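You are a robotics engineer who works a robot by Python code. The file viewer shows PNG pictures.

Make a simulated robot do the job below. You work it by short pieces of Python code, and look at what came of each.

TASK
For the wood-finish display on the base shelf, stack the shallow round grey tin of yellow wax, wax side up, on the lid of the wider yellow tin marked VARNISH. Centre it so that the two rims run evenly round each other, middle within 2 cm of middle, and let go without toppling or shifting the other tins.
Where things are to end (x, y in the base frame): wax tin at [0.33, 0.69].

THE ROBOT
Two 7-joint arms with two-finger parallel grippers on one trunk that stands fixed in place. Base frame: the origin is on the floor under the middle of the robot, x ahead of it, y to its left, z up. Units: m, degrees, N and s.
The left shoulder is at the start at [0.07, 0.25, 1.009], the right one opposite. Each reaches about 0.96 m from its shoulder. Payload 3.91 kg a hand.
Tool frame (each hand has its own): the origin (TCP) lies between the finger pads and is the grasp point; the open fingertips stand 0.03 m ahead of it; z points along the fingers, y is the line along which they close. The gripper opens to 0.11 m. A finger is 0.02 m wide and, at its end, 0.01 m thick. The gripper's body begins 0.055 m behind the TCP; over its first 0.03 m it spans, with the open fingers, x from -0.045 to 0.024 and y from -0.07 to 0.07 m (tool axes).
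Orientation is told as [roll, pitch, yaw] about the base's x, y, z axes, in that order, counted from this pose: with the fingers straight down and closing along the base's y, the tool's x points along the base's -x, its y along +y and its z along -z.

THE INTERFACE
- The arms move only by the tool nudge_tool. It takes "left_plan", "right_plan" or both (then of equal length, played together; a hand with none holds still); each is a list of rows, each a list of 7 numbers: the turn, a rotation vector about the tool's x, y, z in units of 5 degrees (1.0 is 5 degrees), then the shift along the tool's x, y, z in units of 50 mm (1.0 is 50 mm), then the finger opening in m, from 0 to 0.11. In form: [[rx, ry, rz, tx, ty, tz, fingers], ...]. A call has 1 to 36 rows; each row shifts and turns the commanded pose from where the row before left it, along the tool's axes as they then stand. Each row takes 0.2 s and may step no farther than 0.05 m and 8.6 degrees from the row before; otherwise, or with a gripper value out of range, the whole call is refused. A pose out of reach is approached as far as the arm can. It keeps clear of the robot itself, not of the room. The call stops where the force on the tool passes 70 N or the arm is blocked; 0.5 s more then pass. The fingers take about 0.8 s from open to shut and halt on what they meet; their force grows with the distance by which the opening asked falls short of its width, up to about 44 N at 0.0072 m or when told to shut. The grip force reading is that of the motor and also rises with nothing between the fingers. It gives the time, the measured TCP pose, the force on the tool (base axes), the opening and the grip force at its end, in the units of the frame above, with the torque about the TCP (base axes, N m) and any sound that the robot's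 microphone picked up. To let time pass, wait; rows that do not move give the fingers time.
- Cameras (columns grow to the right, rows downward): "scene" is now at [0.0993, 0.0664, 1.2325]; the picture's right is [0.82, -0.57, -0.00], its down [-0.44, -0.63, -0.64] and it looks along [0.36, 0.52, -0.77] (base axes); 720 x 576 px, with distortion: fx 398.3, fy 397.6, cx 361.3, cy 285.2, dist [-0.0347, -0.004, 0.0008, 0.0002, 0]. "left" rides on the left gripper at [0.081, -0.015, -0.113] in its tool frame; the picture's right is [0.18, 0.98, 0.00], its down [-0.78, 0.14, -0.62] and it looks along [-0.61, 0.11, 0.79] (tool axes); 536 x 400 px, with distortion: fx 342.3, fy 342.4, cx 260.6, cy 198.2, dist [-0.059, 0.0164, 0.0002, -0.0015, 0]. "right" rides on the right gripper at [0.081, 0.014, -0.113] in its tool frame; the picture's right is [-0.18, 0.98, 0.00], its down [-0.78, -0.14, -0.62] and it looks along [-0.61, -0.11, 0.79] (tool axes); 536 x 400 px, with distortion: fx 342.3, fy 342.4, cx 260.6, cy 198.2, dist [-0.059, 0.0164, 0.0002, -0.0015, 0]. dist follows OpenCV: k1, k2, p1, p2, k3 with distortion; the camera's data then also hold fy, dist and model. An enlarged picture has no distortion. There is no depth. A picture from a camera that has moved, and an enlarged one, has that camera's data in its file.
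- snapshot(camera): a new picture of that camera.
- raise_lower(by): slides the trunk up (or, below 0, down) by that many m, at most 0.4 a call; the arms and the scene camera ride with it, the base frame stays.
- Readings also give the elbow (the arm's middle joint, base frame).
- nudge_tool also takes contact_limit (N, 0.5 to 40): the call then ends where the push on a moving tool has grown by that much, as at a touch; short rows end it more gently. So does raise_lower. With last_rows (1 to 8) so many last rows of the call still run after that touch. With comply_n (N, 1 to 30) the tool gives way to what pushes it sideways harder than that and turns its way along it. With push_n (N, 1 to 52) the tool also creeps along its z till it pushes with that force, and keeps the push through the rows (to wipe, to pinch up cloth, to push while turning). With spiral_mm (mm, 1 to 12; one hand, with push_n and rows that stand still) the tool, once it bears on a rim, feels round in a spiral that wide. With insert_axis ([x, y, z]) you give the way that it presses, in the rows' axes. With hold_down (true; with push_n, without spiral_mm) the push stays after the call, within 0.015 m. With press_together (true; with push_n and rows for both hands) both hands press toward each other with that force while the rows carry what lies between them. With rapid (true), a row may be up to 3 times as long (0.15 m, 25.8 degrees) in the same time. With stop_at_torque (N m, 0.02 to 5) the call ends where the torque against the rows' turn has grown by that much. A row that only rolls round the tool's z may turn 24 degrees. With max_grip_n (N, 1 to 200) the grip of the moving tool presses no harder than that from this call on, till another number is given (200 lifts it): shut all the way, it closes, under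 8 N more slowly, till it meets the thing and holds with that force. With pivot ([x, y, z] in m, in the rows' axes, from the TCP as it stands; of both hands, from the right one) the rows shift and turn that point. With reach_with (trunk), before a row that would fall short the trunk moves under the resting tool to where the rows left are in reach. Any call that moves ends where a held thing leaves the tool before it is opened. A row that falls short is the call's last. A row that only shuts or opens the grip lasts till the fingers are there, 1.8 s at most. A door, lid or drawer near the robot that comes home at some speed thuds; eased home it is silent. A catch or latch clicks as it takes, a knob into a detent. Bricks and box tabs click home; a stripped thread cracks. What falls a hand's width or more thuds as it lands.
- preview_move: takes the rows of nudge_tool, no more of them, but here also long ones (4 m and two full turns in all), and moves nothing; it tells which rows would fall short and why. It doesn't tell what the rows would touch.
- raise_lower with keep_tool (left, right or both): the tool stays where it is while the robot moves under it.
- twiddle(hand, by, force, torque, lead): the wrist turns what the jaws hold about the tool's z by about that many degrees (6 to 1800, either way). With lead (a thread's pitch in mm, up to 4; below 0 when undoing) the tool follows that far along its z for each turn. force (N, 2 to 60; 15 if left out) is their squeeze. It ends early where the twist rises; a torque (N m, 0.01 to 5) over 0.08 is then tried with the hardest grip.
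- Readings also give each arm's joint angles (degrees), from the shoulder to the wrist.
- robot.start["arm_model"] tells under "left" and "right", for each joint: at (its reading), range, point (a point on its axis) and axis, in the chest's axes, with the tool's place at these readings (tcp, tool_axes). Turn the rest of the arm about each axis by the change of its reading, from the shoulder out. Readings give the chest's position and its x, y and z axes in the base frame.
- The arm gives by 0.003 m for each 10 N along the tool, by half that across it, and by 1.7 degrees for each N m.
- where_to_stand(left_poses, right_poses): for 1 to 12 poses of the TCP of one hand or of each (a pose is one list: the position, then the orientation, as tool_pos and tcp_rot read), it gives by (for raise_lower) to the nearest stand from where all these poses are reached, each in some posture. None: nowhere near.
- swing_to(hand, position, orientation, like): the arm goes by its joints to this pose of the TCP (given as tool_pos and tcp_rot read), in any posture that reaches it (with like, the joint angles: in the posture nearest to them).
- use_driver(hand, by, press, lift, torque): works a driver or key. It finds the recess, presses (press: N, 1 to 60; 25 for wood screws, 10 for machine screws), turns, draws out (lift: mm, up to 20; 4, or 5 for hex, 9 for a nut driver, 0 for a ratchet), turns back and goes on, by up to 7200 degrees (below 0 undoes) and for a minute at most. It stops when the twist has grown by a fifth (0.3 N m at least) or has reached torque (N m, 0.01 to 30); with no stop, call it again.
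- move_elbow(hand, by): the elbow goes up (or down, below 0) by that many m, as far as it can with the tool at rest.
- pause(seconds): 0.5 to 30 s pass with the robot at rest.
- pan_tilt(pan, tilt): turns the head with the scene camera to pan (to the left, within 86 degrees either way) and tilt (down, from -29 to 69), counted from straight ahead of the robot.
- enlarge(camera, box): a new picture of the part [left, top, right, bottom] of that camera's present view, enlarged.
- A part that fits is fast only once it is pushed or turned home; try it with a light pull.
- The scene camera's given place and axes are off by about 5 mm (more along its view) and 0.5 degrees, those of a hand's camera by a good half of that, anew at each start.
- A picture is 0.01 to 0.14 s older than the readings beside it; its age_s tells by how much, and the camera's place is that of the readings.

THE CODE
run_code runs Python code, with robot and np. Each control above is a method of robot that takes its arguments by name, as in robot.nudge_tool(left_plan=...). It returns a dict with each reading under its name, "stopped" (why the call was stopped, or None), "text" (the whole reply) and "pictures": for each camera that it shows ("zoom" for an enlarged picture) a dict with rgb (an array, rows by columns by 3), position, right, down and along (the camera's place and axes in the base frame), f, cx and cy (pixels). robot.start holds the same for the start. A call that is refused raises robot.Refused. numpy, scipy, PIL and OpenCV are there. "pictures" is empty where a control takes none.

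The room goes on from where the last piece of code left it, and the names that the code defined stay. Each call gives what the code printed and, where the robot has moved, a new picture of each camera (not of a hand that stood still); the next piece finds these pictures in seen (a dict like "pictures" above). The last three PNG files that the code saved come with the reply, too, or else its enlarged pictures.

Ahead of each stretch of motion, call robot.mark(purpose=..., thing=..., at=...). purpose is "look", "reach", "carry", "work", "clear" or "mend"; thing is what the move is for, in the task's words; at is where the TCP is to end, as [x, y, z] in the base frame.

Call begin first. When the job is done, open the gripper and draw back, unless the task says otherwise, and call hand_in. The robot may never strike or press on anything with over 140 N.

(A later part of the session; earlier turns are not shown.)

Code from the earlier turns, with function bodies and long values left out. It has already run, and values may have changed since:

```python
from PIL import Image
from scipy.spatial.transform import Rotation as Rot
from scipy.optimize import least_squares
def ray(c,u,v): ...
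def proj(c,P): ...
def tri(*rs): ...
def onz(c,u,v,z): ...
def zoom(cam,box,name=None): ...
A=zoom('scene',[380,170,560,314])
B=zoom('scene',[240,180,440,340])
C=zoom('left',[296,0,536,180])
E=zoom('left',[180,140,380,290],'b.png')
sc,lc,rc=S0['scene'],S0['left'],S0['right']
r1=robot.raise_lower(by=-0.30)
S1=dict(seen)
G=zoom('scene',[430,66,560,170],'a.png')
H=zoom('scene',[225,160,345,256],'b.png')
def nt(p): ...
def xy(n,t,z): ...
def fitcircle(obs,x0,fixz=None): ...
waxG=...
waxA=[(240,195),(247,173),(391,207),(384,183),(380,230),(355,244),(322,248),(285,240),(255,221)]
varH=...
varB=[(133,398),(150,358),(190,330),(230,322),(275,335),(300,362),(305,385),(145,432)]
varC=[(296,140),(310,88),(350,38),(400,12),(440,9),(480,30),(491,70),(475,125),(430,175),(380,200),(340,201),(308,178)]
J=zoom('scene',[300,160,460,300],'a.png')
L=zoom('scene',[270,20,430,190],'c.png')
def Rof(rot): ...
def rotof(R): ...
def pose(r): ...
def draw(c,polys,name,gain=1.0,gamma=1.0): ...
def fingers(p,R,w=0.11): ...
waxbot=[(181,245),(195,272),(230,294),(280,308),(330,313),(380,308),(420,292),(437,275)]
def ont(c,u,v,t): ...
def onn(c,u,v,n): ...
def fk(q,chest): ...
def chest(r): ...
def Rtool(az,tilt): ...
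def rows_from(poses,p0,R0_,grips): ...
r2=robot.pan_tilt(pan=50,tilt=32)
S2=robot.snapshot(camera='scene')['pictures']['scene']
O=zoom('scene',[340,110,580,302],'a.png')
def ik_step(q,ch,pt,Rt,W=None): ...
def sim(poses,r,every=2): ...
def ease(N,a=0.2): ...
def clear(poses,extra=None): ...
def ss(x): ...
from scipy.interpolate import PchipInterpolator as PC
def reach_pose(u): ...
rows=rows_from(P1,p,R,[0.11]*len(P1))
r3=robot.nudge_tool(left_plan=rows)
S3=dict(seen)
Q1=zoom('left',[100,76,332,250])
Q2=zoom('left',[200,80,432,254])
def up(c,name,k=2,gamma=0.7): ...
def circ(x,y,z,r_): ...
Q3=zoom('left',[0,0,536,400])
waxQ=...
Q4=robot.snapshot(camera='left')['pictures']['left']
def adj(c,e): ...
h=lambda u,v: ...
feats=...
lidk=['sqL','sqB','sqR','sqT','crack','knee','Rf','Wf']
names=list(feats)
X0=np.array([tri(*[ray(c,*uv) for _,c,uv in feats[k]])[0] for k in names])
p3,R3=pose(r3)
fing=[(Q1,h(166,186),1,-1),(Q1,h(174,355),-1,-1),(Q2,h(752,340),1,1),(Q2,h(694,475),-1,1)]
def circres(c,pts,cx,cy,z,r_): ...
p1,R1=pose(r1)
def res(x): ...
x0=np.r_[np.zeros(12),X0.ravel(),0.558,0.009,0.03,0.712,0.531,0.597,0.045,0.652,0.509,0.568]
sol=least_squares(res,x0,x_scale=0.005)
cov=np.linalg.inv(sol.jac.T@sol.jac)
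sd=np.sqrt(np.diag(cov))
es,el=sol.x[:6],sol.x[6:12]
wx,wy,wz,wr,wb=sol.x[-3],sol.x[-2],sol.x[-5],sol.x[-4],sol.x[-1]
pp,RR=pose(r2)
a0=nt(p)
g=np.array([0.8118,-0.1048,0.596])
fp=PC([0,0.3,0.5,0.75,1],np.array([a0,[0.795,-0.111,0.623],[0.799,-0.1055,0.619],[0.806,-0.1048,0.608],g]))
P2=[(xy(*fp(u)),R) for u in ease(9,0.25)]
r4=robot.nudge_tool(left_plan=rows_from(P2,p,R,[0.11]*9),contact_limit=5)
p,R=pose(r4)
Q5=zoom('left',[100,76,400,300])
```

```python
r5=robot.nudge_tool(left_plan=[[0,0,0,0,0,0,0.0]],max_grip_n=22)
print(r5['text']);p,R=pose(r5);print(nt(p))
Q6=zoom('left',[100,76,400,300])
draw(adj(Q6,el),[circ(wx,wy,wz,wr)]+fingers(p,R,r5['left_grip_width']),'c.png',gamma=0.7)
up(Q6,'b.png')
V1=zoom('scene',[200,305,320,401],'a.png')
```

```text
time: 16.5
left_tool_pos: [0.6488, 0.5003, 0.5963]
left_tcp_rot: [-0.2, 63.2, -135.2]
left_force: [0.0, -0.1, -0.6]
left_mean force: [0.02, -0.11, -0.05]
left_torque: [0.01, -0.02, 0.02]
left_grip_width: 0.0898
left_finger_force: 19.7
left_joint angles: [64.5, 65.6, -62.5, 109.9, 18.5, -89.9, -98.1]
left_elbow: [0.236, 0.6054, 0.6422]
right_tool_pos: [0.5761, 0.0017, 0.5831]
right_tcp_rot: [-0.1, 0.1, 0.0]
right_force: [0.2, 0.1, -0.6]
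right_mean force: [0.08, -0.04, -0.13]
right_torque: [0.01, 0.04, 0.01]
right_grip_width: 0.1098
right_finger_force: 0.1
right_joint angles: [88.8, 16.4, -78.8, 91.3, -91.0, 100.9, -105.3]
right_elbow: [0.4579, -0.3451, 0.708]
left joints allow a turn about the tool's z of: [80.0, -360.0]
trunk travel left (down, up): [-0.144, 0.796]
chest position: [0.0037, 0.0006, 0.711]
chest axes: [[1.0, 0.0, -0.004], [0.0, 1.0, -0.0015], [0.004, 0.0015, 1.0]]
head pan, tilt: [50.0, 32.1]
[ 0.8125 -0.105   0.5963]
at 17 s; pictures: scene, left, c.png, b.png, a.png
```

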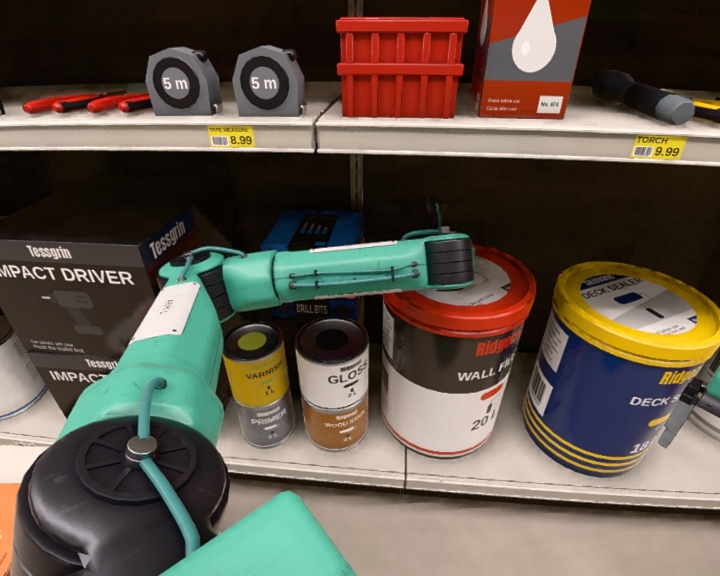

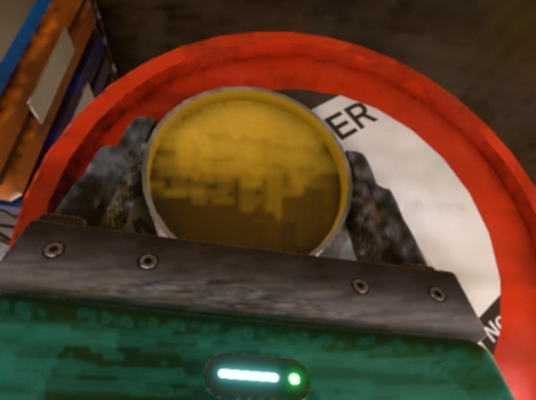

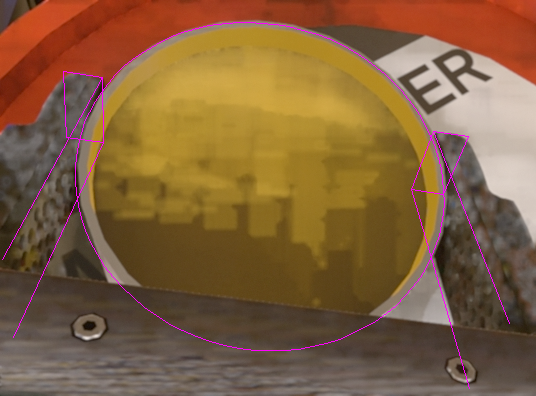

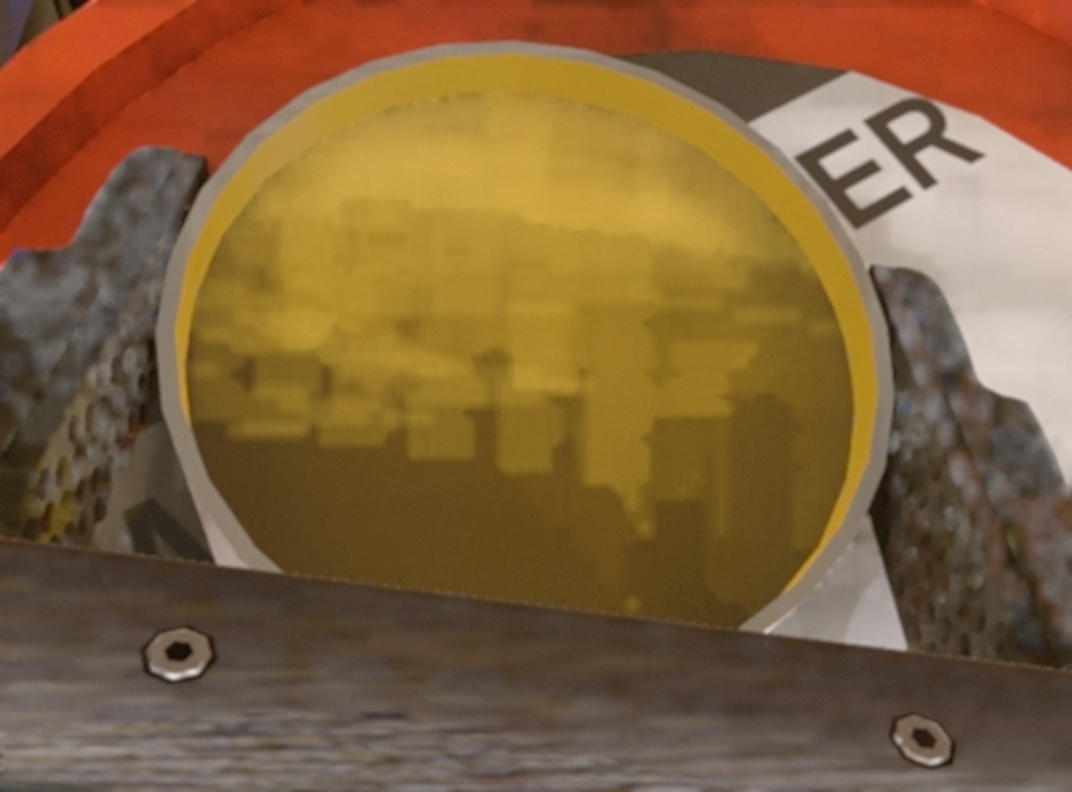

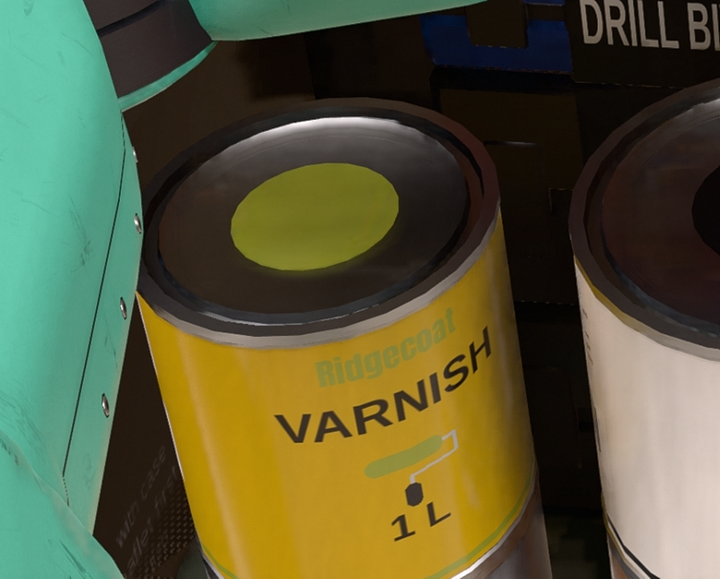

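```python
def nz(r_a,r_b):
    (o1,d1),(o2,d2)=r_a,r_b;o1,d1,o2,d2=map(nt,(o1,d1,o2,d2))
    k=np.linalg.solve(np.array([[d1[0],-d2[0]],[d1[2],-d2[2]]]),(o2-o1)[[0,2]]);return o1+k[0]*d1,o2+k[1]*d2
print('white top far edge',nz(ray(S1['scene'],60,281),ray(S3['scene'],20,446)))
print('orange far edge',nz(ray(S1['scene'],50,311.5),ray(S2,8,483)))
for z in (0.2,0.3,0.4,0.5): print(z,nt(onz(S1['scene'],55,281,z)),proj(sc,onz(S1['scene'],55,281,z)),proj(S3['scene'],onz(S1['scene'],55,281,z)),proj(S3['scene'],onz(S1['scene'],74,282,z)))
print('varnish now',onz(adj(V1,es),315,216.5,0.4368))
p5,R5=pose(r5)
rimQ6=np.array([(190,210),(245,138),(310,92),(380,60),(480,41),(560,44),(650,68),(740,115),(810,180),(865,260),(893,380),(888,460),(860,530),(800,595),(170,270),(157,340),(162,420),(200,505),(250,555)])/2-.25
x_,e=fitcircle([(adj(Q6,el),rimQ6)],[wx,wy,wz,wr],fixz=wz);print(x_,e)
off=R5.T@(np.array([x_[0],x_[1],wb])-p5);print('tin bottom centre in tool',off)
VAR=np.array([0.3315,0.6865,0.440])
def Rz(a): return Rot.from_euler('z',a,degrees=True).as_matrix()
Rend=Rz(5)@R5
hover=VAR+[0,0,0.035]-Rend@off;print(nt(hover))
a0=nt(p5);hv=nt(hover)
WP=np.array([a0,a0+[-0.004,0.001,0.018],a0+[-0.035,0.018,0.032],[0.725,-0.010,0.626],[0.703,0.085,0.603],[0.700,0.175,0.562],[0.706,0.232,0.524],hv])
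sl=np.r_[0,np.cumsum(np.linalg.norm(np.diff(WP,axis=0),axis=1))];sl/=sl[-1]
fp=PC(sl,WP)
P3=[(xy(*fp(u)),Rz(5*ss(u))@R5) for u in ease(24,0.25)]
sim(P3,r5)
th=np.linspace(0,2*np.pi,16);TIN=np.array([off+R5.T@[0.045*np.cos(a),0.045*np.sin(a),z] for a in th for z in(0,0.028)])
print(clear(P3[3:],TIN))
rows=rows_from(P3,p5,R5,[0.0]*len(P3));print(np.linalg.norm(np.array(rows)[:,3:6],axis=1)*.05)
print(robot.preview_move(left_plan=rows)['text'])
```

```text
white top far edge (array([0.5865, 0.802 , 0.2148]), array([0.5865, 0.7649, 0.2148]))
orange far edge (array([0.5376, 0.8415, 0.1458]), array([0.5376, 0.791 , 0.1458]))
0.2 [0.594  0.8318 0.2   ] [[112.0567 344.357 ]] [[ -0.0198 444.1659]] [[ 21.1991 444.4958]]
0.3 [0.5289 0.7154 0.3   ] [[119.2545 352.2276]] [[ -0.2819 446.1838]] [[ 20.9161 446.5239]]
0.4 [0.4638 0.5989 0.4   ] [[128.5169 362.3265]] [[ -0.6397 448.9519]] [[ 20.5295 449.3061]]
0.5 [0.3987 0.4825 0.5   ] [[140.8753 375.7515]] [[ -1.1572 452.9844]] [[ 19.9697 453.3593]]
varnish now [0.3307 0.6854 0.4368]
[0.6561 0.507  0.5959 0.0447] 1.4357600054611774
tin bottom centre in tool [-0.0193  0.0004  0.0208]
[0.71   0.2506 0.5016]
0 [ 65.  66. -62. 110.  19. -90. -98.] tcp [ 0.812 -0.105  0.599] elb [0.597 0.26  0.641] wr [ 0.643 -0.105  0.684] ax6 [-0.45 -0.14 -0.88] cam [ 0.748 -0.09   0.722]
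2 [ 66.  66. -62. 110.  20. -91. -99.] tcp [ 0.808 -0.104  0.614] elb [0.598 0.26  0.646] wr [ 0.639 -0.104  0.7  ] ax6 [-0.44 -0.16 -0.88] cam [ 0.744 -0.089  0.738]
4 [ 66.  68. -61. 116.  21. -95. -99.] tcp [ 0.781 -0.09   0.628] elb [0.593 0.275 0.653] wr [ 0.612 -0.09   0.714] ax6 [-0.45 -0.15 -0.88] cam [ 0.717 -0.075  0.751]
6 [ 64.  74. -60. 124.  23. -97. -95.] tcp [ 0.749 -0.056  0.628] elb [0.579 0.31  0.664] wr [ 0.58  -0.058  0.713] ax6 [-0.45 -0.1  -0.89] cam [ 0.685 -0.041  0.751]
8 [ 62.  82. -60. 131.  25. -96. -92.] tcp [ 0.725 -0.011  0.626] elb [0.554 0.355 0.685] wr [ 0.556 -0.015  0.712] ax6 [-0.45 -0.04 -0.89] cam [0.661 0.003 0.749]
10 [ 60.  91. -61. 135.  26. -91. -88.] tcp [0.711 0.036 0.618] elb [0.519 0.399 0.714] wr [0.542 0.03  0.704] ax6 [-0.45  0.02 -0.89] cam [0.646 0.048 0.741]
12 [ 57. 100. -65. 138.  24. -83. -83.] tcp [0.703 0.083 0.603] elb [0.477 0.436 0.748] wr [0.534 0.075 0.689] ax6 [-0.45  0.1  -0.89] cam [0.638 0.095 0.727]
14 [ 56. 109. -71. 139.  21. -75. -79.] tcp [0.701 0.129 0.585] elb [0.437 0.46  0.779] wr [0.532 0.118 0.671] ax6 [-0.45  0.17 -0.87] cam [0.636 0.14  0.709]
16 [ 54. 115. -78. 138.  14. -67. -73.] tcp [0.7   0.174 0.563] elb [0.404 0.473 0.802] wr [0.531 0.161 0.648] ax6 [-0.45  0.25 -0.85] cam [0.635 0.184 0.686]
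18 [ 54. 118. -85. 136.   7. -61. -68.] tcp [0.703 0.215 0.538] elb [0.384 0.479 0.815] wr [0.534 0.2   0.624] ax6 [-0.45  0.34 -0.83] cam [0.638 0.224 0.661]
20 [ 54. 119. -90. 133.   2. -57. -64.] tcp [0.707 0.239 0.516] elb [0.379 0.481 0.816] wr [0.538 0.224 0.602] ax6 [-0.44  0.4  -0.8 ] cam [0.642 0.248 0.64 ]
22 [ 54. 119. -92. 131.  -1. -56. -62.] tcp [0.71  0.249 0.503] elb [0.38  0.482 0.814] wr [0.541 0.234 0.589] ax6 [-0.44  0.43 -0.79] cam [0.644 0.259 0.627]
23 [ 54. 119. -93. 131.  -1. -56. -62.] tcp [0.71  0.251 0.502] elb [0.38  0.482 0.813] wr [0.541 0.236 0.587] ax6 [-0.44  0.44 -0.79] cam [0.645 0.26  0.625]
{'bucket': (0.022, 8), 'gloss': (0.041, 20), 'varn': (0.035, 20), 'drill': (0.051, 2), 'driver': (0.033, 20), 'shelf': (0.046, 2)}
[0.0024 0.0071 0.0092 0.013  0.0212 0.0214 0.0255 0.0263 0.0248 0.0241
 0.0253 0.0256 0.025  0.0245 0.025  0.0251 0.0248 0.0249 0.0231 0.0185
 0.0142 0.0104 0.0063 0.0021]
every row is in reach
at 17 s; pictures: scene
```

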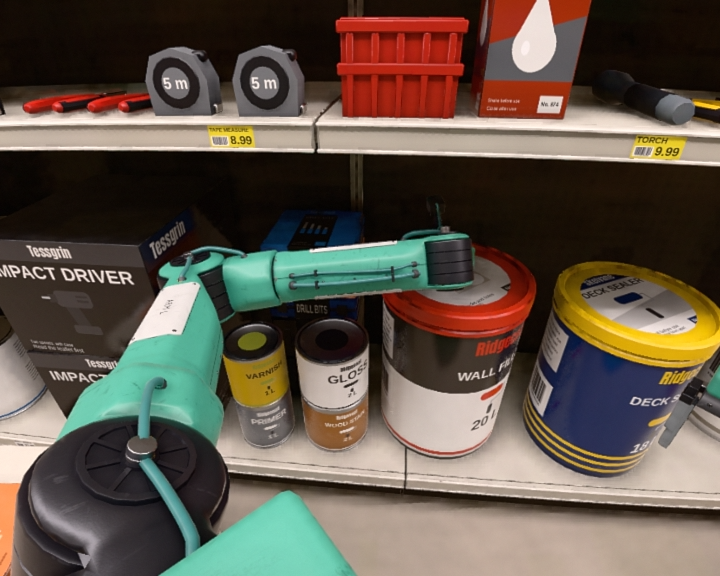

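```python
WP=np.array([a0,a0+[-0.004,0.001,0.018],a0+[-0.035,0.018,0.033],[0.725,-0.010,0.628],[0.703,0.085,0.603],[0.701,0.165,0.563],[0.706,0.225,0.520]])
sl=np.r_[0,np.cumsum(np.linalg.norm(np.diff(WP,axis=0),axis=1))];sl/=sl[-1]
fp=PC(sl,WP)
P3=[(xy(*fp(u)),Rz(5*ss(u))@R5) for u in ease(23,0.25)]
print(clear(P3[3:],TIN))
robot.mark(purpose="carry",thing="wax tin",at=[float(v) for v in VAR-Rend@off])
r6=robot.nudge_tool(left_plan=rows_from(P3,p5,R5,[0.0]*len(P3)))
print(r6['text']);p,R=pose(r6);print(nt(p),nt(r6['left_elbow']))
Q7=zoom('left',[60,60,380,299])
up(Q7,'b.png')
c_=p+R@off
draw(adj(Q7,el),[circ(*VAR,0.0623),circ(c_[0],c_[1],c_[2]+wz-wb,wr)],'c.png',gamma=0.7)
V2=zoom('scene',[180,250,360,394],'a.png')
```

```text
{'bucket': (0.022, 8), 'gloss': (0.055, 19), 'varn': (0.053, 19), 'drill': (0.051, 2), 'driver': (0.059, 19), 'shelf': (0.045, 2)}
time: 21.4
left_tool_pos: [0.3419, 0.6578, 0.5171]
left_tcp_rot: [-0.1, 62.9, -130.0]
left_force: [0.5, 1.0, -1.7]
left_torque: [-0.01, 0.01, -0.04]
left_grip_width: 0.0898
left_finger_force: 20.2
left_joint angles: [53.3, 117.9, -87.6, 134.2, 4.1, -59.5, -65.4]
left_elbow: [-0.0643, 0.6125, 0.8091]
right_tool_pos: [0.576, 0.0017, 0.5831]
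right_tcp_rot: [-0.1, 0.1, 0.0]
right_force: [-0.3, 0.1, 0.1]
right_torque: [-0.01, -0.03, -0.01]
right_grip_width: 0.1098
right_finger_force: 0.1
right_joint angles: [88.8, 16.4, -78.8, 91.2, -91.0, 100.9, -105.4]
right_elbow: [0.4598, -0.3446, 0.7041]
left joints allow a turn about the tool's z of: [180.0, -310.0]
trunk travel left (down, up): [-0.144, 0.796]
chest position: [0.0012, 0.0015, 0.7096]
chest axes: [[1.0, 0.0, -0.0027], [0.0, 1.0, -0.0019], [0.0027, 0.0019, 1.0]]
head pan, tilt: [50.0, 32.1]
[0.7069 0.2234 0.5171] [0.3876 0.4786 0.8091]
at 21 s; pictures: scene, left, b.png, c.png, a.png
```

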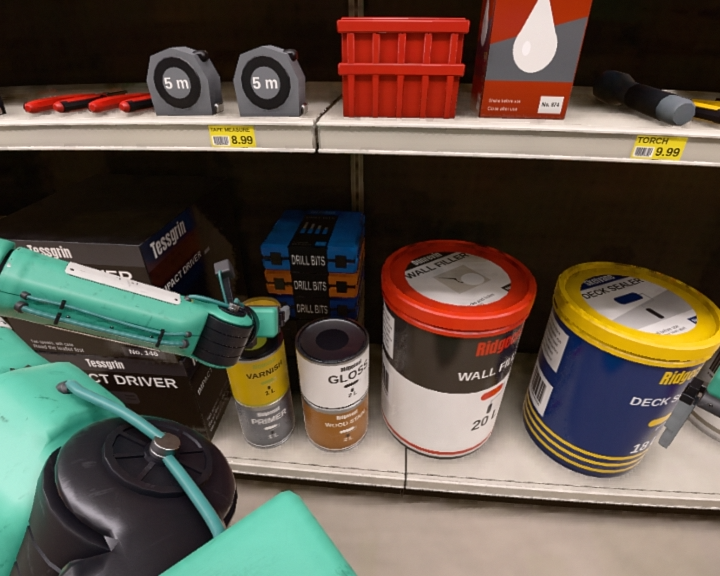

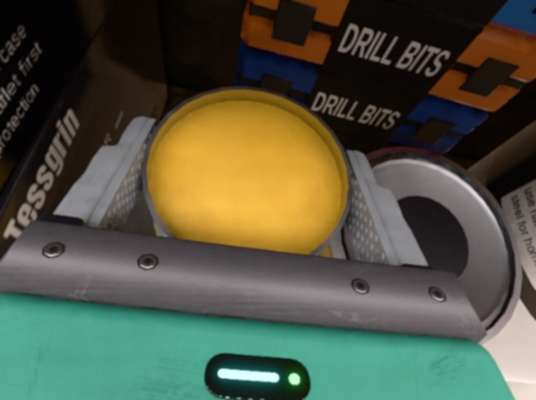

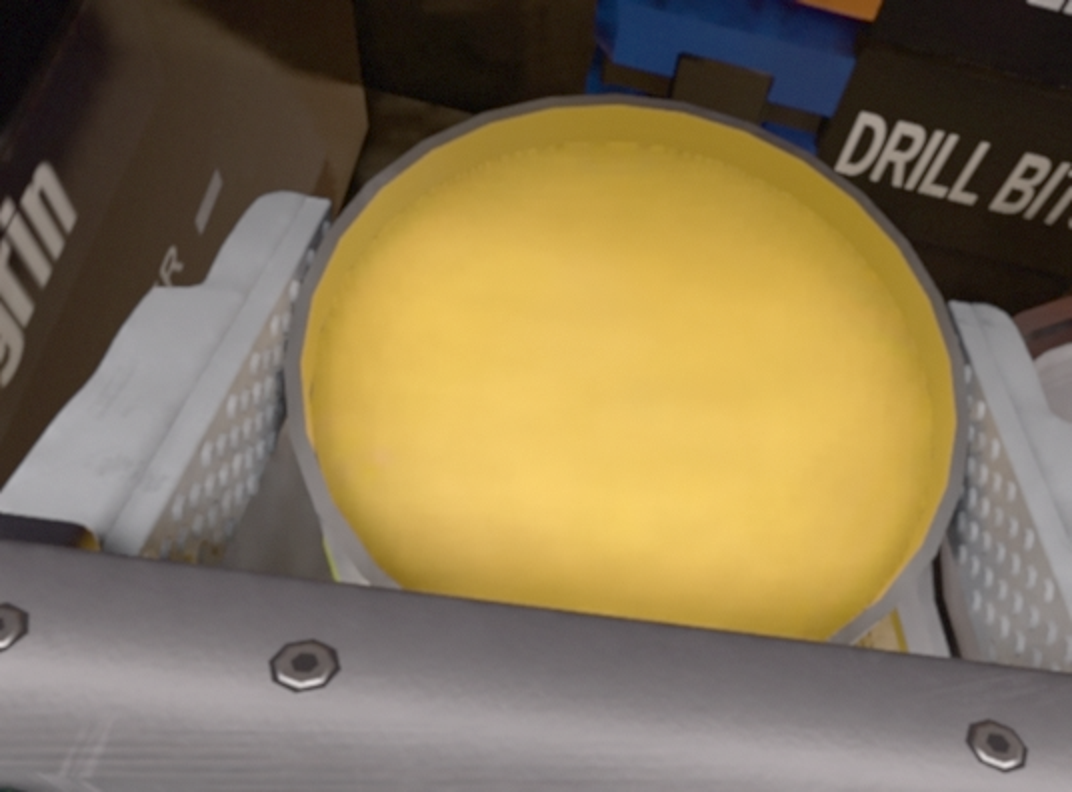

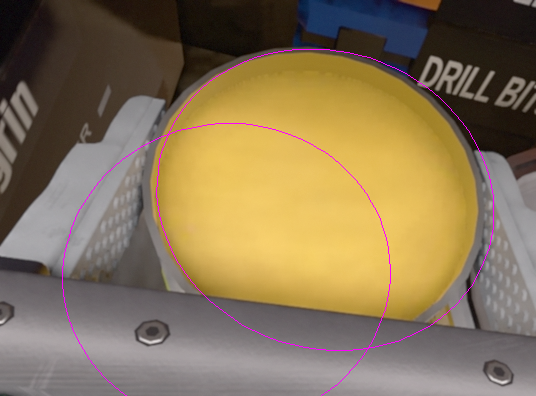

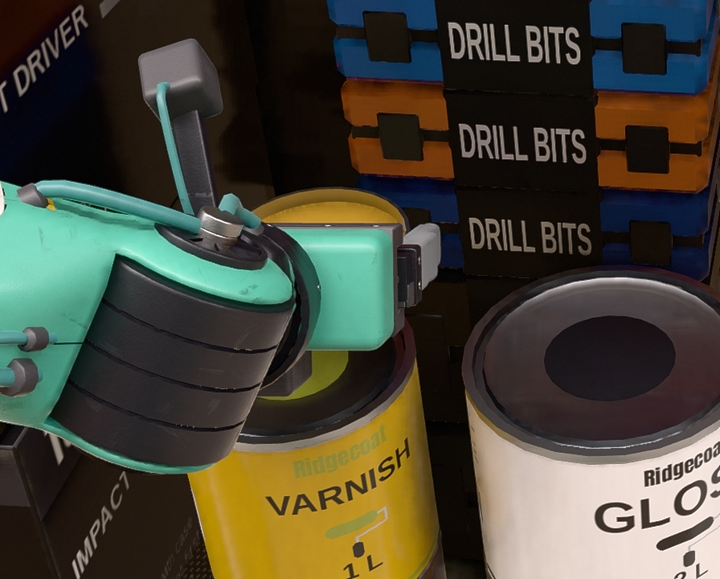

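```python
S6=dict(seen)
def campose(c): return np.array(c['position']),np.stack([c['right'],c['down'],c['along']],1)
cp0,cR0=campose(S1['left']);Tp=R1.T@(cp0-p1);TR=R1.T@cR0
def tool_from_cam(c):
    cp,cR=campose(c);Rt=Rot.from_matrix(cR@TR.T).as_matrix();return cp-Rt@Tp,Rt
for nm,c,r_ in(('Q1',Q1,r3),('Q5',Q5,r4),('Q6',Q6,r5),('Q7',Q7,r6),('S6',S6['left'],r6)):
    a_,b_=tool_from_cam(c);print(nm,a_,rotof(b_),r_['left_tool_pos'],r_['left_tcp_rot'])
draw(adj(V2,es),[circ(*VAR,0.0623),circ(c_[0],c_[1],c_[2]+wz-wb,wr)]+fingers(p,R,0.0898),'a.png',gamma=0.7)
Q8=zoom('left',[296,130,536,310]);up(Q8,'b.png')
gs=tri(ray(adj(B,es),443,398),ray(adj(V2,es),610,357.5));print('gloss',gs)
draw(adj(Q8,el),[circ(*gs[0],0.031),circ(*gs[0][:2],gs[0][2]+0.003,0.071)],'c.png',gamma=0.7)
dd=tri(ray(adj(B,es),342,298),ray(adj(L,es),288,507),ray(adj(V2,es),471,250));print('D',dd,proj(adj(Q7,el),dd[0]),h(835,167))
```

```text
Q1 [0.6471 0.4721 0.6238] [  -0.2785   63.1413 -135.3637] [0.6466, 0.473, 0.623] [0.0, 63.1, -135.0]
Q5 [0.6485 0.4992 0.5953] [  -0.3177   63.173  -135.4201] [0.6484, 0.5001, 0.5961] [0.0, 63.1, -135.1]
Q6 [0.6499 0.4994 0.5969] [  -0.5359   63.2908 -135.4823] [0.6488, 0.5003, 0.5963] [-0.2, 63.2, -135.2]
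Q7 [0.3402 0.6585 0.5188] [  -0.2832   62.9856 -130.2654] [0.3419, 0.6578, 0.5171] [-0.1, 62.9, -130.0]
S6 [0.3402 0.6585 0.5188] [  -0.2832   62.9856 -130.2654] [0.3419, 0.6578, 0.5171] [-0.1, 62.9, -130.0]
gloss (array([0.4594, 0.5879, 0.4352]), [0.00014975481069886946, 0.00014975481069876332])
D (array([0.4526, 0.7116, 0.4353]), [0.000642036742922087, 0.0010307279838729835, 0.0011600215959397906]) [[423.4156  97.874 ]] (417.25, 83.25)
at 21 s; pictures: a.png, b.png, c.png
```

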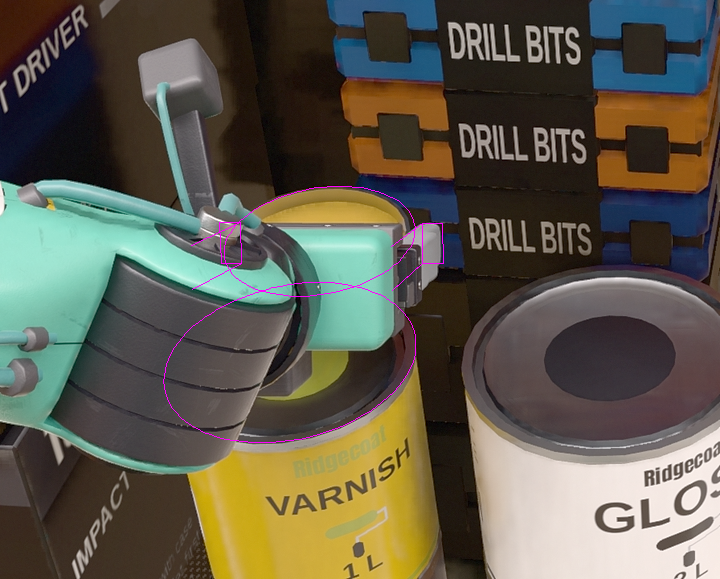

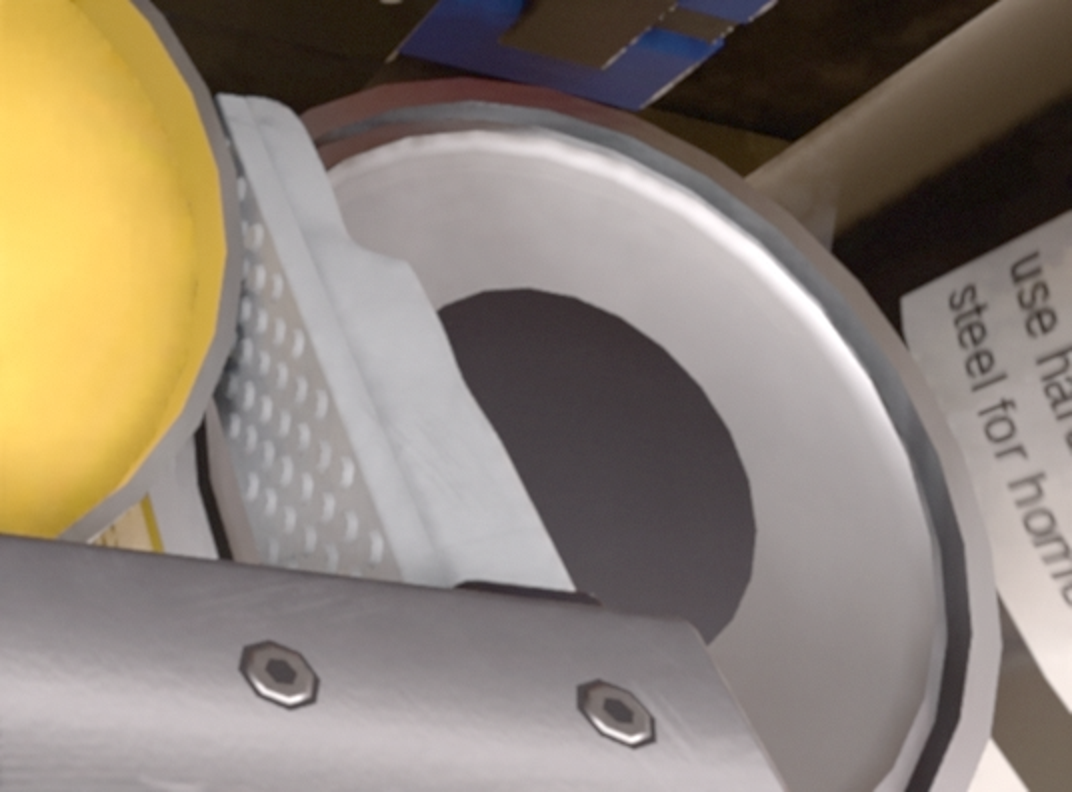

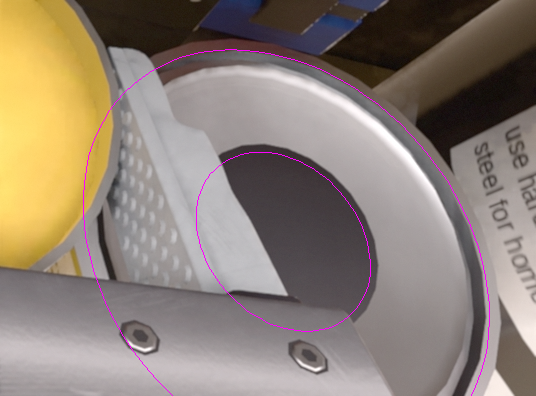

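```python
pc,Rc=tool_from_cam(Q7);pc6,Rc6=tool_from_cam(Q6)
off_c=Rc6.T@(np.array([x_[0],x_[1],wb])-pc6)
cur=0.7*(pc+Rc@off_c)+0.3*(p+R@off)
VAR=np.array([0.332,0.6875,0.4395])
dv=VAR-cur;print(cur,dv)
WP=np.array([[0,0,0],[dv[0]*0.6,dv[1]*0.6,dv[2]*0.3],[dv[0]*0.95,dv[1]*0.95,dv[2]*0.6],[dv[0],dv[1],dv[2]+0.009]])
sl=np.r_[0,np.cumsum(np.linalg.norm(np.diff(WP,axis=0),axis=1))];sl/=sl[-1];fp=PC(sl,WP)
D_=[fp(u) for u in np.linspace(0,1,11)[1:]]+[dv+[0,0,z] for z in(0.006,0.004,0.002,0,-0.002,-0.004,-0.006,-0.008)]
P4=[(p+d,R) for d in D_]
robot.mark(purpose="carry",thing="wax tin",at=[float(v) for v in p+dv])
r7=robot.nudge_tool(left_plan=rows_from(P4,p,R,[0.0]*len(P4)),contact_limit=3)
print(r7['text']);p,R=pose(r7);print(p+R@off)
V3=zoom('scene',[190,280,330,392],'a.png')
Q9=zoom('left',[60,60,380,299]);up(Q9,'b.png')
pc,Rc=tool_from_cam(Q9);print(pc+Rc@off_c)
```

```text
[0.3465 0.666  0.4912] [-0.0145  0.0215 -0.0517]
time: 25.3
left_tool_pos: [0.3276, 0.6792, 0.4647]
left_tcp_rot: [-0.1, 63.0, -130.0]
left_force: [-0.1, 0.7, -0.3]
left_torque: [0.0, 0.0, -0.03]
left_grip_width: 0.0898
left_finger_force: 20.6
left_joint angles: [53.4, 115.0, -96.6, 129.2, -6.0, -57.6, -57.5]
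left_elbow: [-0.0529, 0.6221, 0.7988]
right_tool_pos: [0.5768, 0.0023, 0.5834]
right_tcp_rot: [-0.1, 0.1, 0.0]
right_force: [0.6, 0.0, 0.4]
right_torque: [-0.02, 0.02, -0.01]
right_grip_width: 0.1098
right_finger_force: 0.1
right_joint angles: [88.8, 16.3, -78.7, 91.1, -90.9, 101.0, -105.4]
right_elbow: [0.4598, -0.3446, 0.7041]
left joints allow a turn about the tool's z of: [190.0, -300.0]
trunk travel left (down, up): [-0.144, 0.796]
chest position: [0.0024, 0.0019, 0.7078]
chest axes: [[1.0, 0.0, -0.0027], [0.0, 1.0, -0.0019], [0.0027, 0.0019, 1.0]]
head pan, tilt: [50.0, 32.1]
stopped in row 17 (left hand): the force on the tool changed by as much as was asked; the commanded pose now lies on the row's line, as far along as the tool got
[0.3342 0.6864 0.438 ]
[0.3328 0.687  0.4389]
at 25 s; pictures: scene, left, a.png, b.png
```

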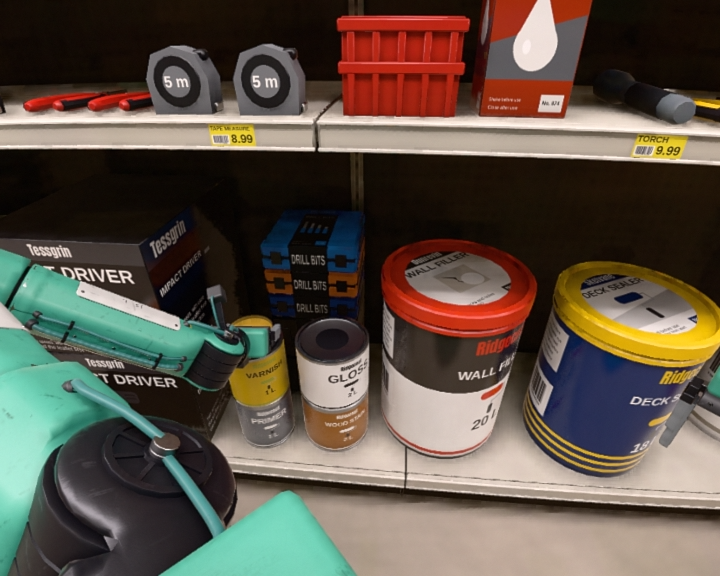

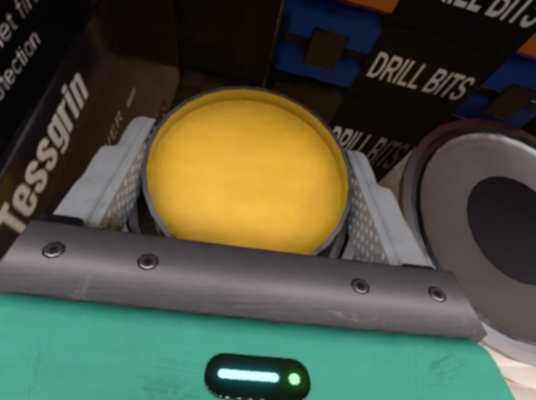

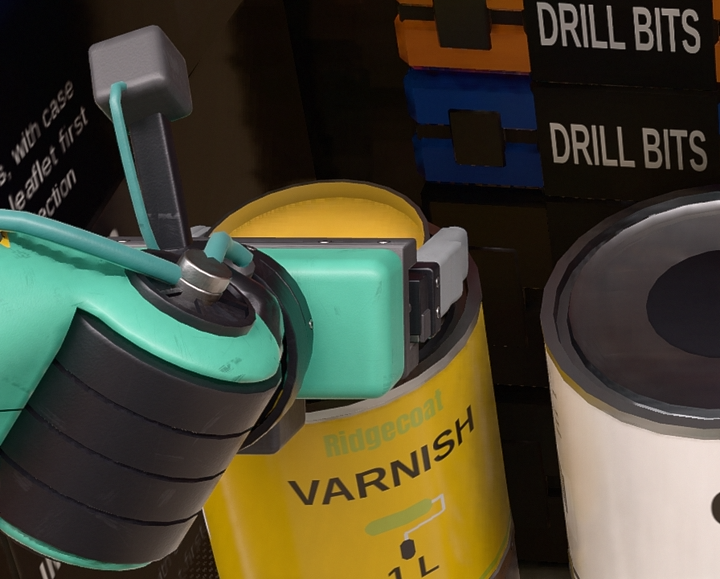

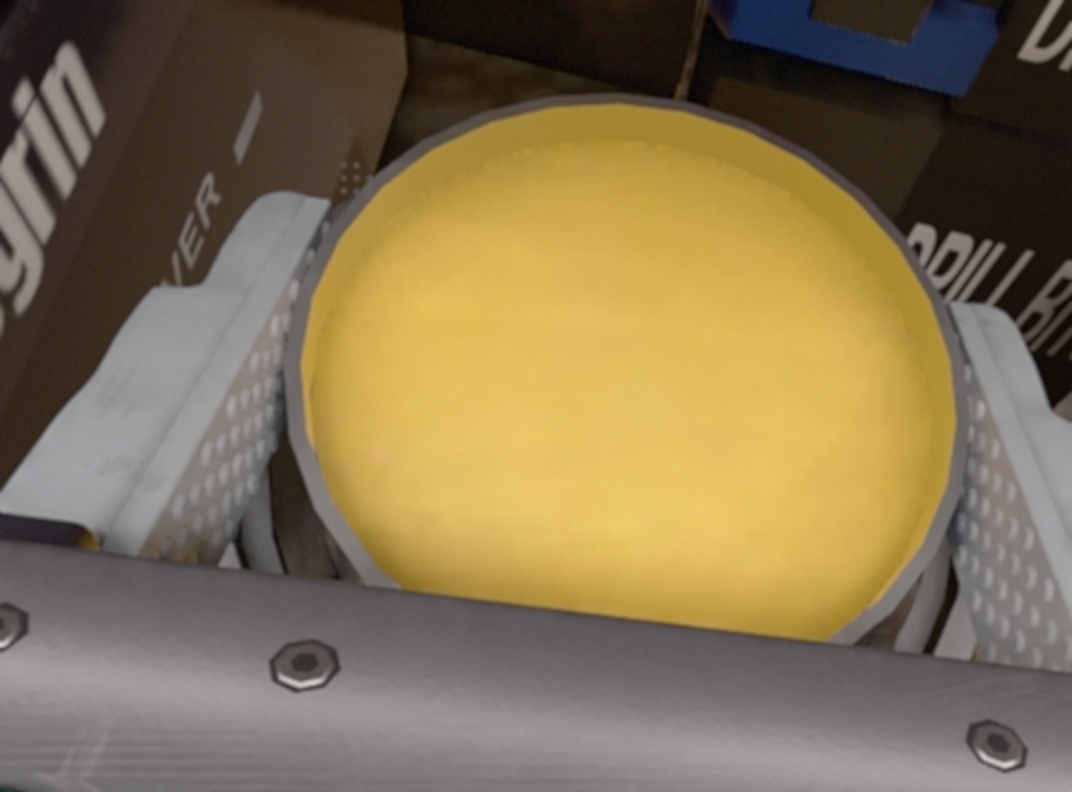

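```python
c_=pc+Rc@off_c
draw(adj(Q9,el),[circ(c_[0],c_[1],0.4395,0.0623),circ(c_[0],c_[1],c_[2]+wz-wb,wr)],'c.png',gamma=0.6)
draw(adj(V3,es),[circ(c_[0],c_[1],0.4395,0.0623),circ(c_[0],c_[1],c_[2]+wz-wb,wr)],'a.png',gamma=0.6)
for uv in ((233,545),(242,568),(957,595),(934,655)):
    P=onz(adj(Q9,el),*h(*uv),0.4395);print(P,np.hypot(*(P-c_)[:2]))
```

```text
[0.2783 0.7026 0.4395] 0.056706083504610885
[0.2778 0.699  0.4395] 0.05629891767631167
[0.3634 0.64   0.4395] 0.05609178835247997
[0.3542 0.6349 0.4395] 0.056233090191790576
at 25 s; pictures: c.png, a.png
```

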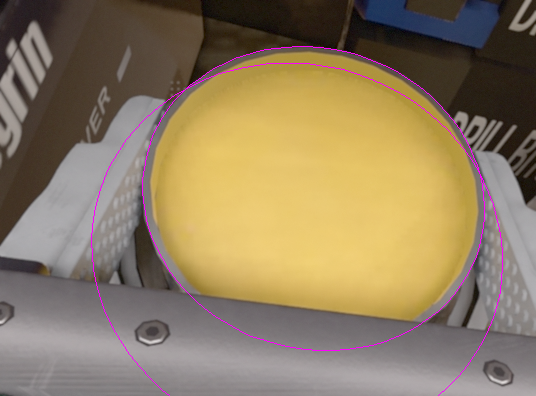

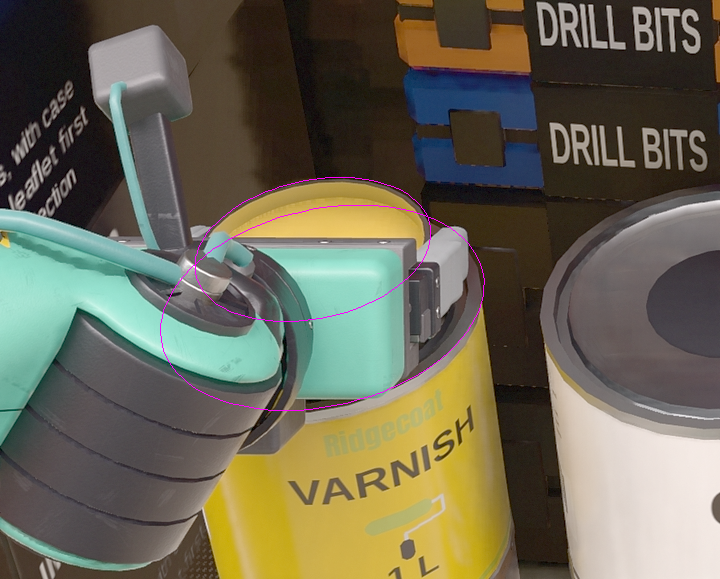

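```python
a0=nt(p)
WP=np.array([a0,a0+[-0.012,-0.001,0.035],a0+[-0.032,-0.004,0.09],a0+[-0.052,-0.006,0.145]])
sl=np.r_[0,np.cumsum(np.linalg.norm(np.diff(WP,axis=0),axis=1))];sl/=sl[-1];fp=PC(sl,WP)
P5=[(xy(*fp(u)),R@Rot.from_euler('y',-10*ss(u),degrees=True).as_matrix()) for u in ease(11,0.35)]
sim(P5,r7);print(clear(P5[2:]))
rows=[[0,0,0,0,0,0,0.11]]+rows_from(P5,p,R,[0.11]*len(P5))
pv=robot.preview_move(left_plan=rows)['text'];print(pv)
if pv.startswith('every row is in reach') and P5[-1][1][2,2]<R[2,2]:
    robot.mark(purpose="clear",thing="wax tin",at=[float(v) for v in P5[-1][0]])
    r8=robot.nudge_tool(left_plan=rows);print(r8['text'])
    V4=zoom('scene',[190,300,330,412],'a.png')
    Q10=zoom('left',[110,60,390,269]);up(Q10,'b.png')
```

```text
0 [ 53. 115. -96. 129.  -5. -58. -58.] tcp [0.711 0.249 0.467] elb [0.403 0.477 0.796] wr [0.542 0.234 0.554] ax6 [-0.43  0.5  -0.75] cam [0.646 0.258 0.591]
2 [ 53. 118. -93. 132.  -2. -57. -61.] tcp [0.704 0.248 0.489] elb [0.387 0.481 0.808] wr [0.536 0.233 0.577] ax6 [-0.45  0.45 -0.77] cam [0.64  0.257 0.613]
4 [ 51. 123. -86. 136.  10. -54. -68.] tcp [0.69  0.246 0.527] elb [0.358 0.484 0.837] wr [0.528 0.232 0.625] ax6 [-0.51  0.34 -0.79] cam [0.634 0.256 0.655]
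6 [ 48. 130. -76. 138.  24. -50. -75.] tcp [0.675 0.244 0.568] elb [0.328 0.479 0.873] wr [0.52  0.23  0.676] ax6 [-0.57  0.21 -0.79] cam [0.628 0.255 0.699]
8 [ 45. 135. -70. 140.  34. -47. -79.] tcp [0.664 0.243 0.599] elb [0.303 0.47  0.902] wr [0.512 0.229 0.713] ax6 [-0.6   0.14 -0.79] cam [0.621 0.254 0.732]
10 [ 45. 137. -68. 140.  36. -47. -80.] tcp [0.66  0.243 0.61 ] elb [0.295 0.467 0.911] wr [0.509 0.229 0.724] ax6 [-0.61  0.12 -0.79] cam [0.617 0.254 0.742]
{'bucket': (0.189, 0), 'gloss': (0.028, 0), 'varn': (0.027, 0), 'drill': (0.089, 0), 'driver': (0.036, 0), 'shelf': (0.052, 8)}
every row is in reach
time: 28.3
left_tool_pos: [0.2954, 0.6381, 0.6102]
left_tcp_rot: [-0.3, 53.4, -130.3]
left_force: [-0.2, -0.8, -0.2]
left_torque: [0.01, -0.01, 0.0]
left_grip_width: 0.1094
left_finger_force: 0.1
left_joint angles: [43.7, 137.7, -68.0, 140.5, 34.6, -45.5, -78.3]
left_elbow: [-0.1221, 0.5327, 0.9183]
right_tool_pos: [0.5768, 0.0022, 0.5836]
right_tcp_rot: [-0.1, 0.1, 0.0]
right_force: [0.4, 0.5, 0.6]
right_torque: [0.01, -0.01, -0.01]
right_grip_width: 0.1098
right_finger_force: 0.1
right_joint angles: [88.9, 16.3, -78.8, 91.0, -90.9, 101.0, -105.5]
right_elbow: [0.4598, -0.3446, 0.7041]
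left joints allow a turn about the tool's z of: [120.0, -330.0]
trunk travel left (down, up): [-0.144, 0.796]
chest position: [0.0022, 0.0015, 0.7078]
chest axes: [[1.0, 0.0, -0.0024], [0.0, 1.0, -0.0014], [0.0024, 0.0014, 1.0]]
head pan, tilt: [50.0, 32.1]
at 28 s; pictures: scene, left, a.png, b.png
```

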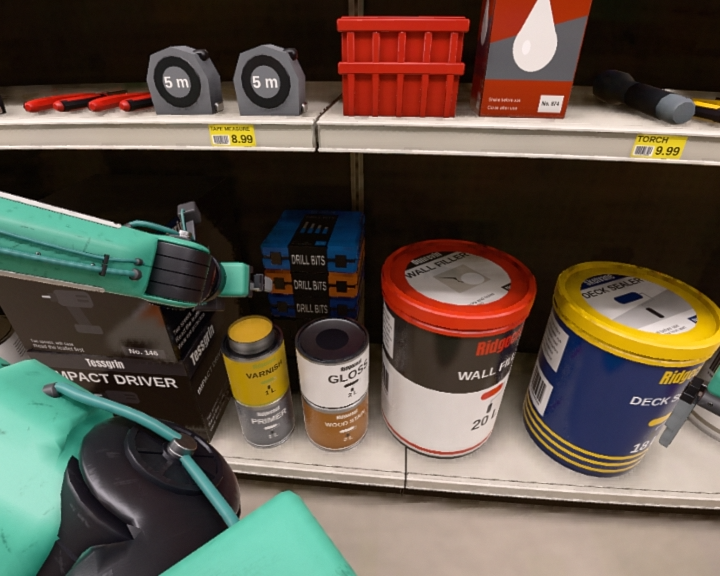

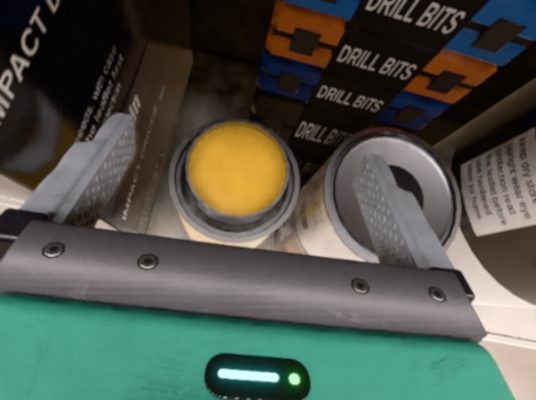

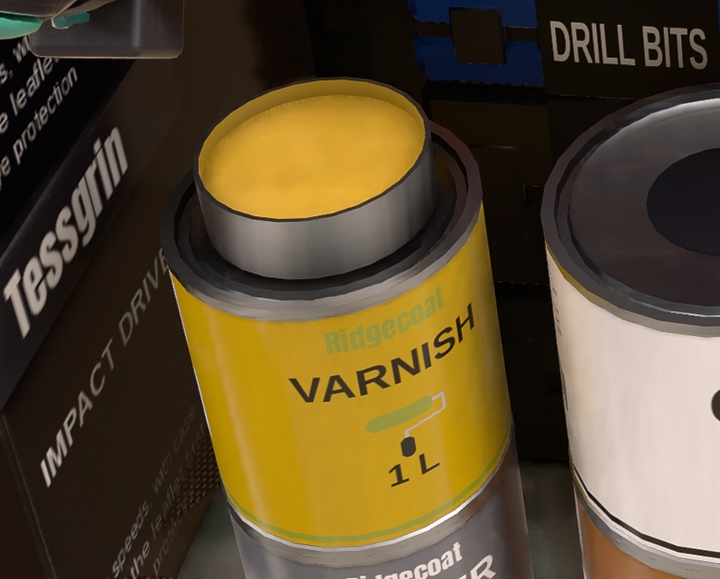

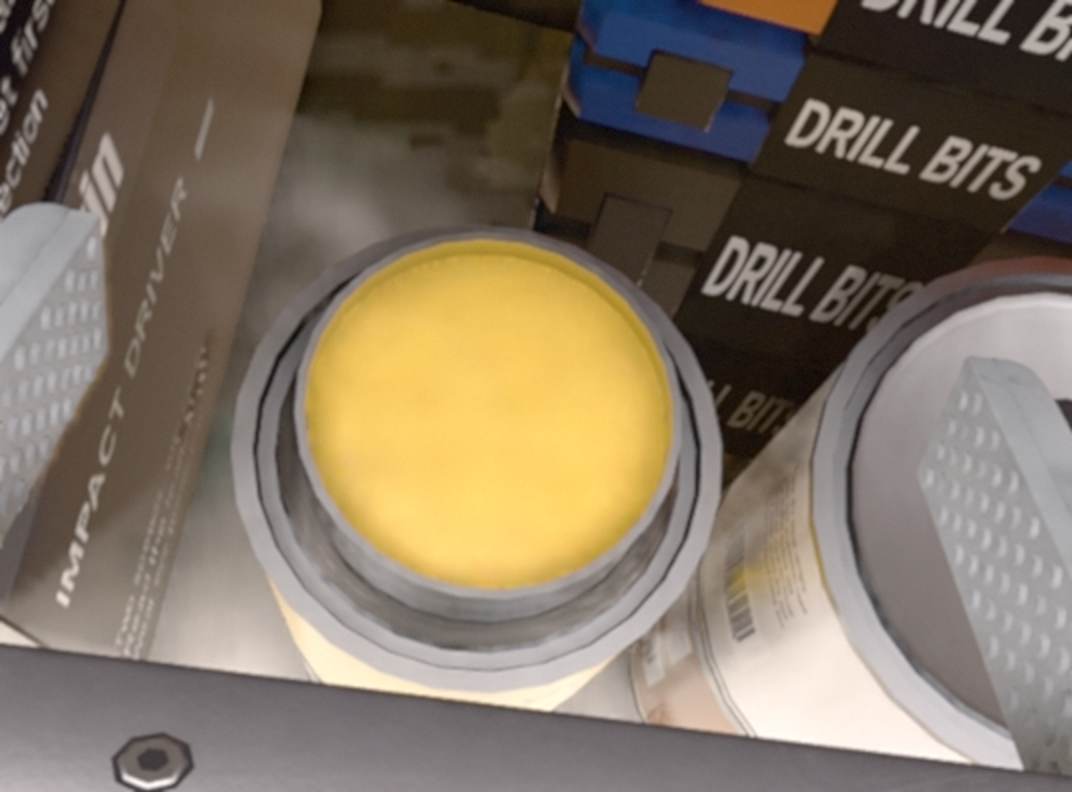

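```python
cq=adj(Q10,el)
wq=np.array([(295,410),(318,330),(380,262),(490,228),(600,265),(660,335),(681,420),(660,505),(590,575),(490,598),(390,572),(318,495)])/2-.25
vq=np.array([(231,450),(248,365),(300,292),(690,345),(722,450),(702,555),(630,645),(480,699),(340,655),(258,560)])/2-.25
a_,_=fitcircle([(cq,wq)],[0.33,0.69,0.467,0.045],fixz=0.467);b_,_=fitcircle([(cq,vq)],[0.33,0.69,0.439,0.06],fixz=0.439)
print(a_,b_,np.linalg.norm(a_[:2]-b_[:2]))
```

```text
[0.3334 0.686  0.4635 0.0448] [ 0.3326  0.6854 -0.4449  0.0619] 0.0010443188760580725
at 28 s; pictures: none, as the robot has not moved
```

Request:
hand_in()

```text
Handed in.
```

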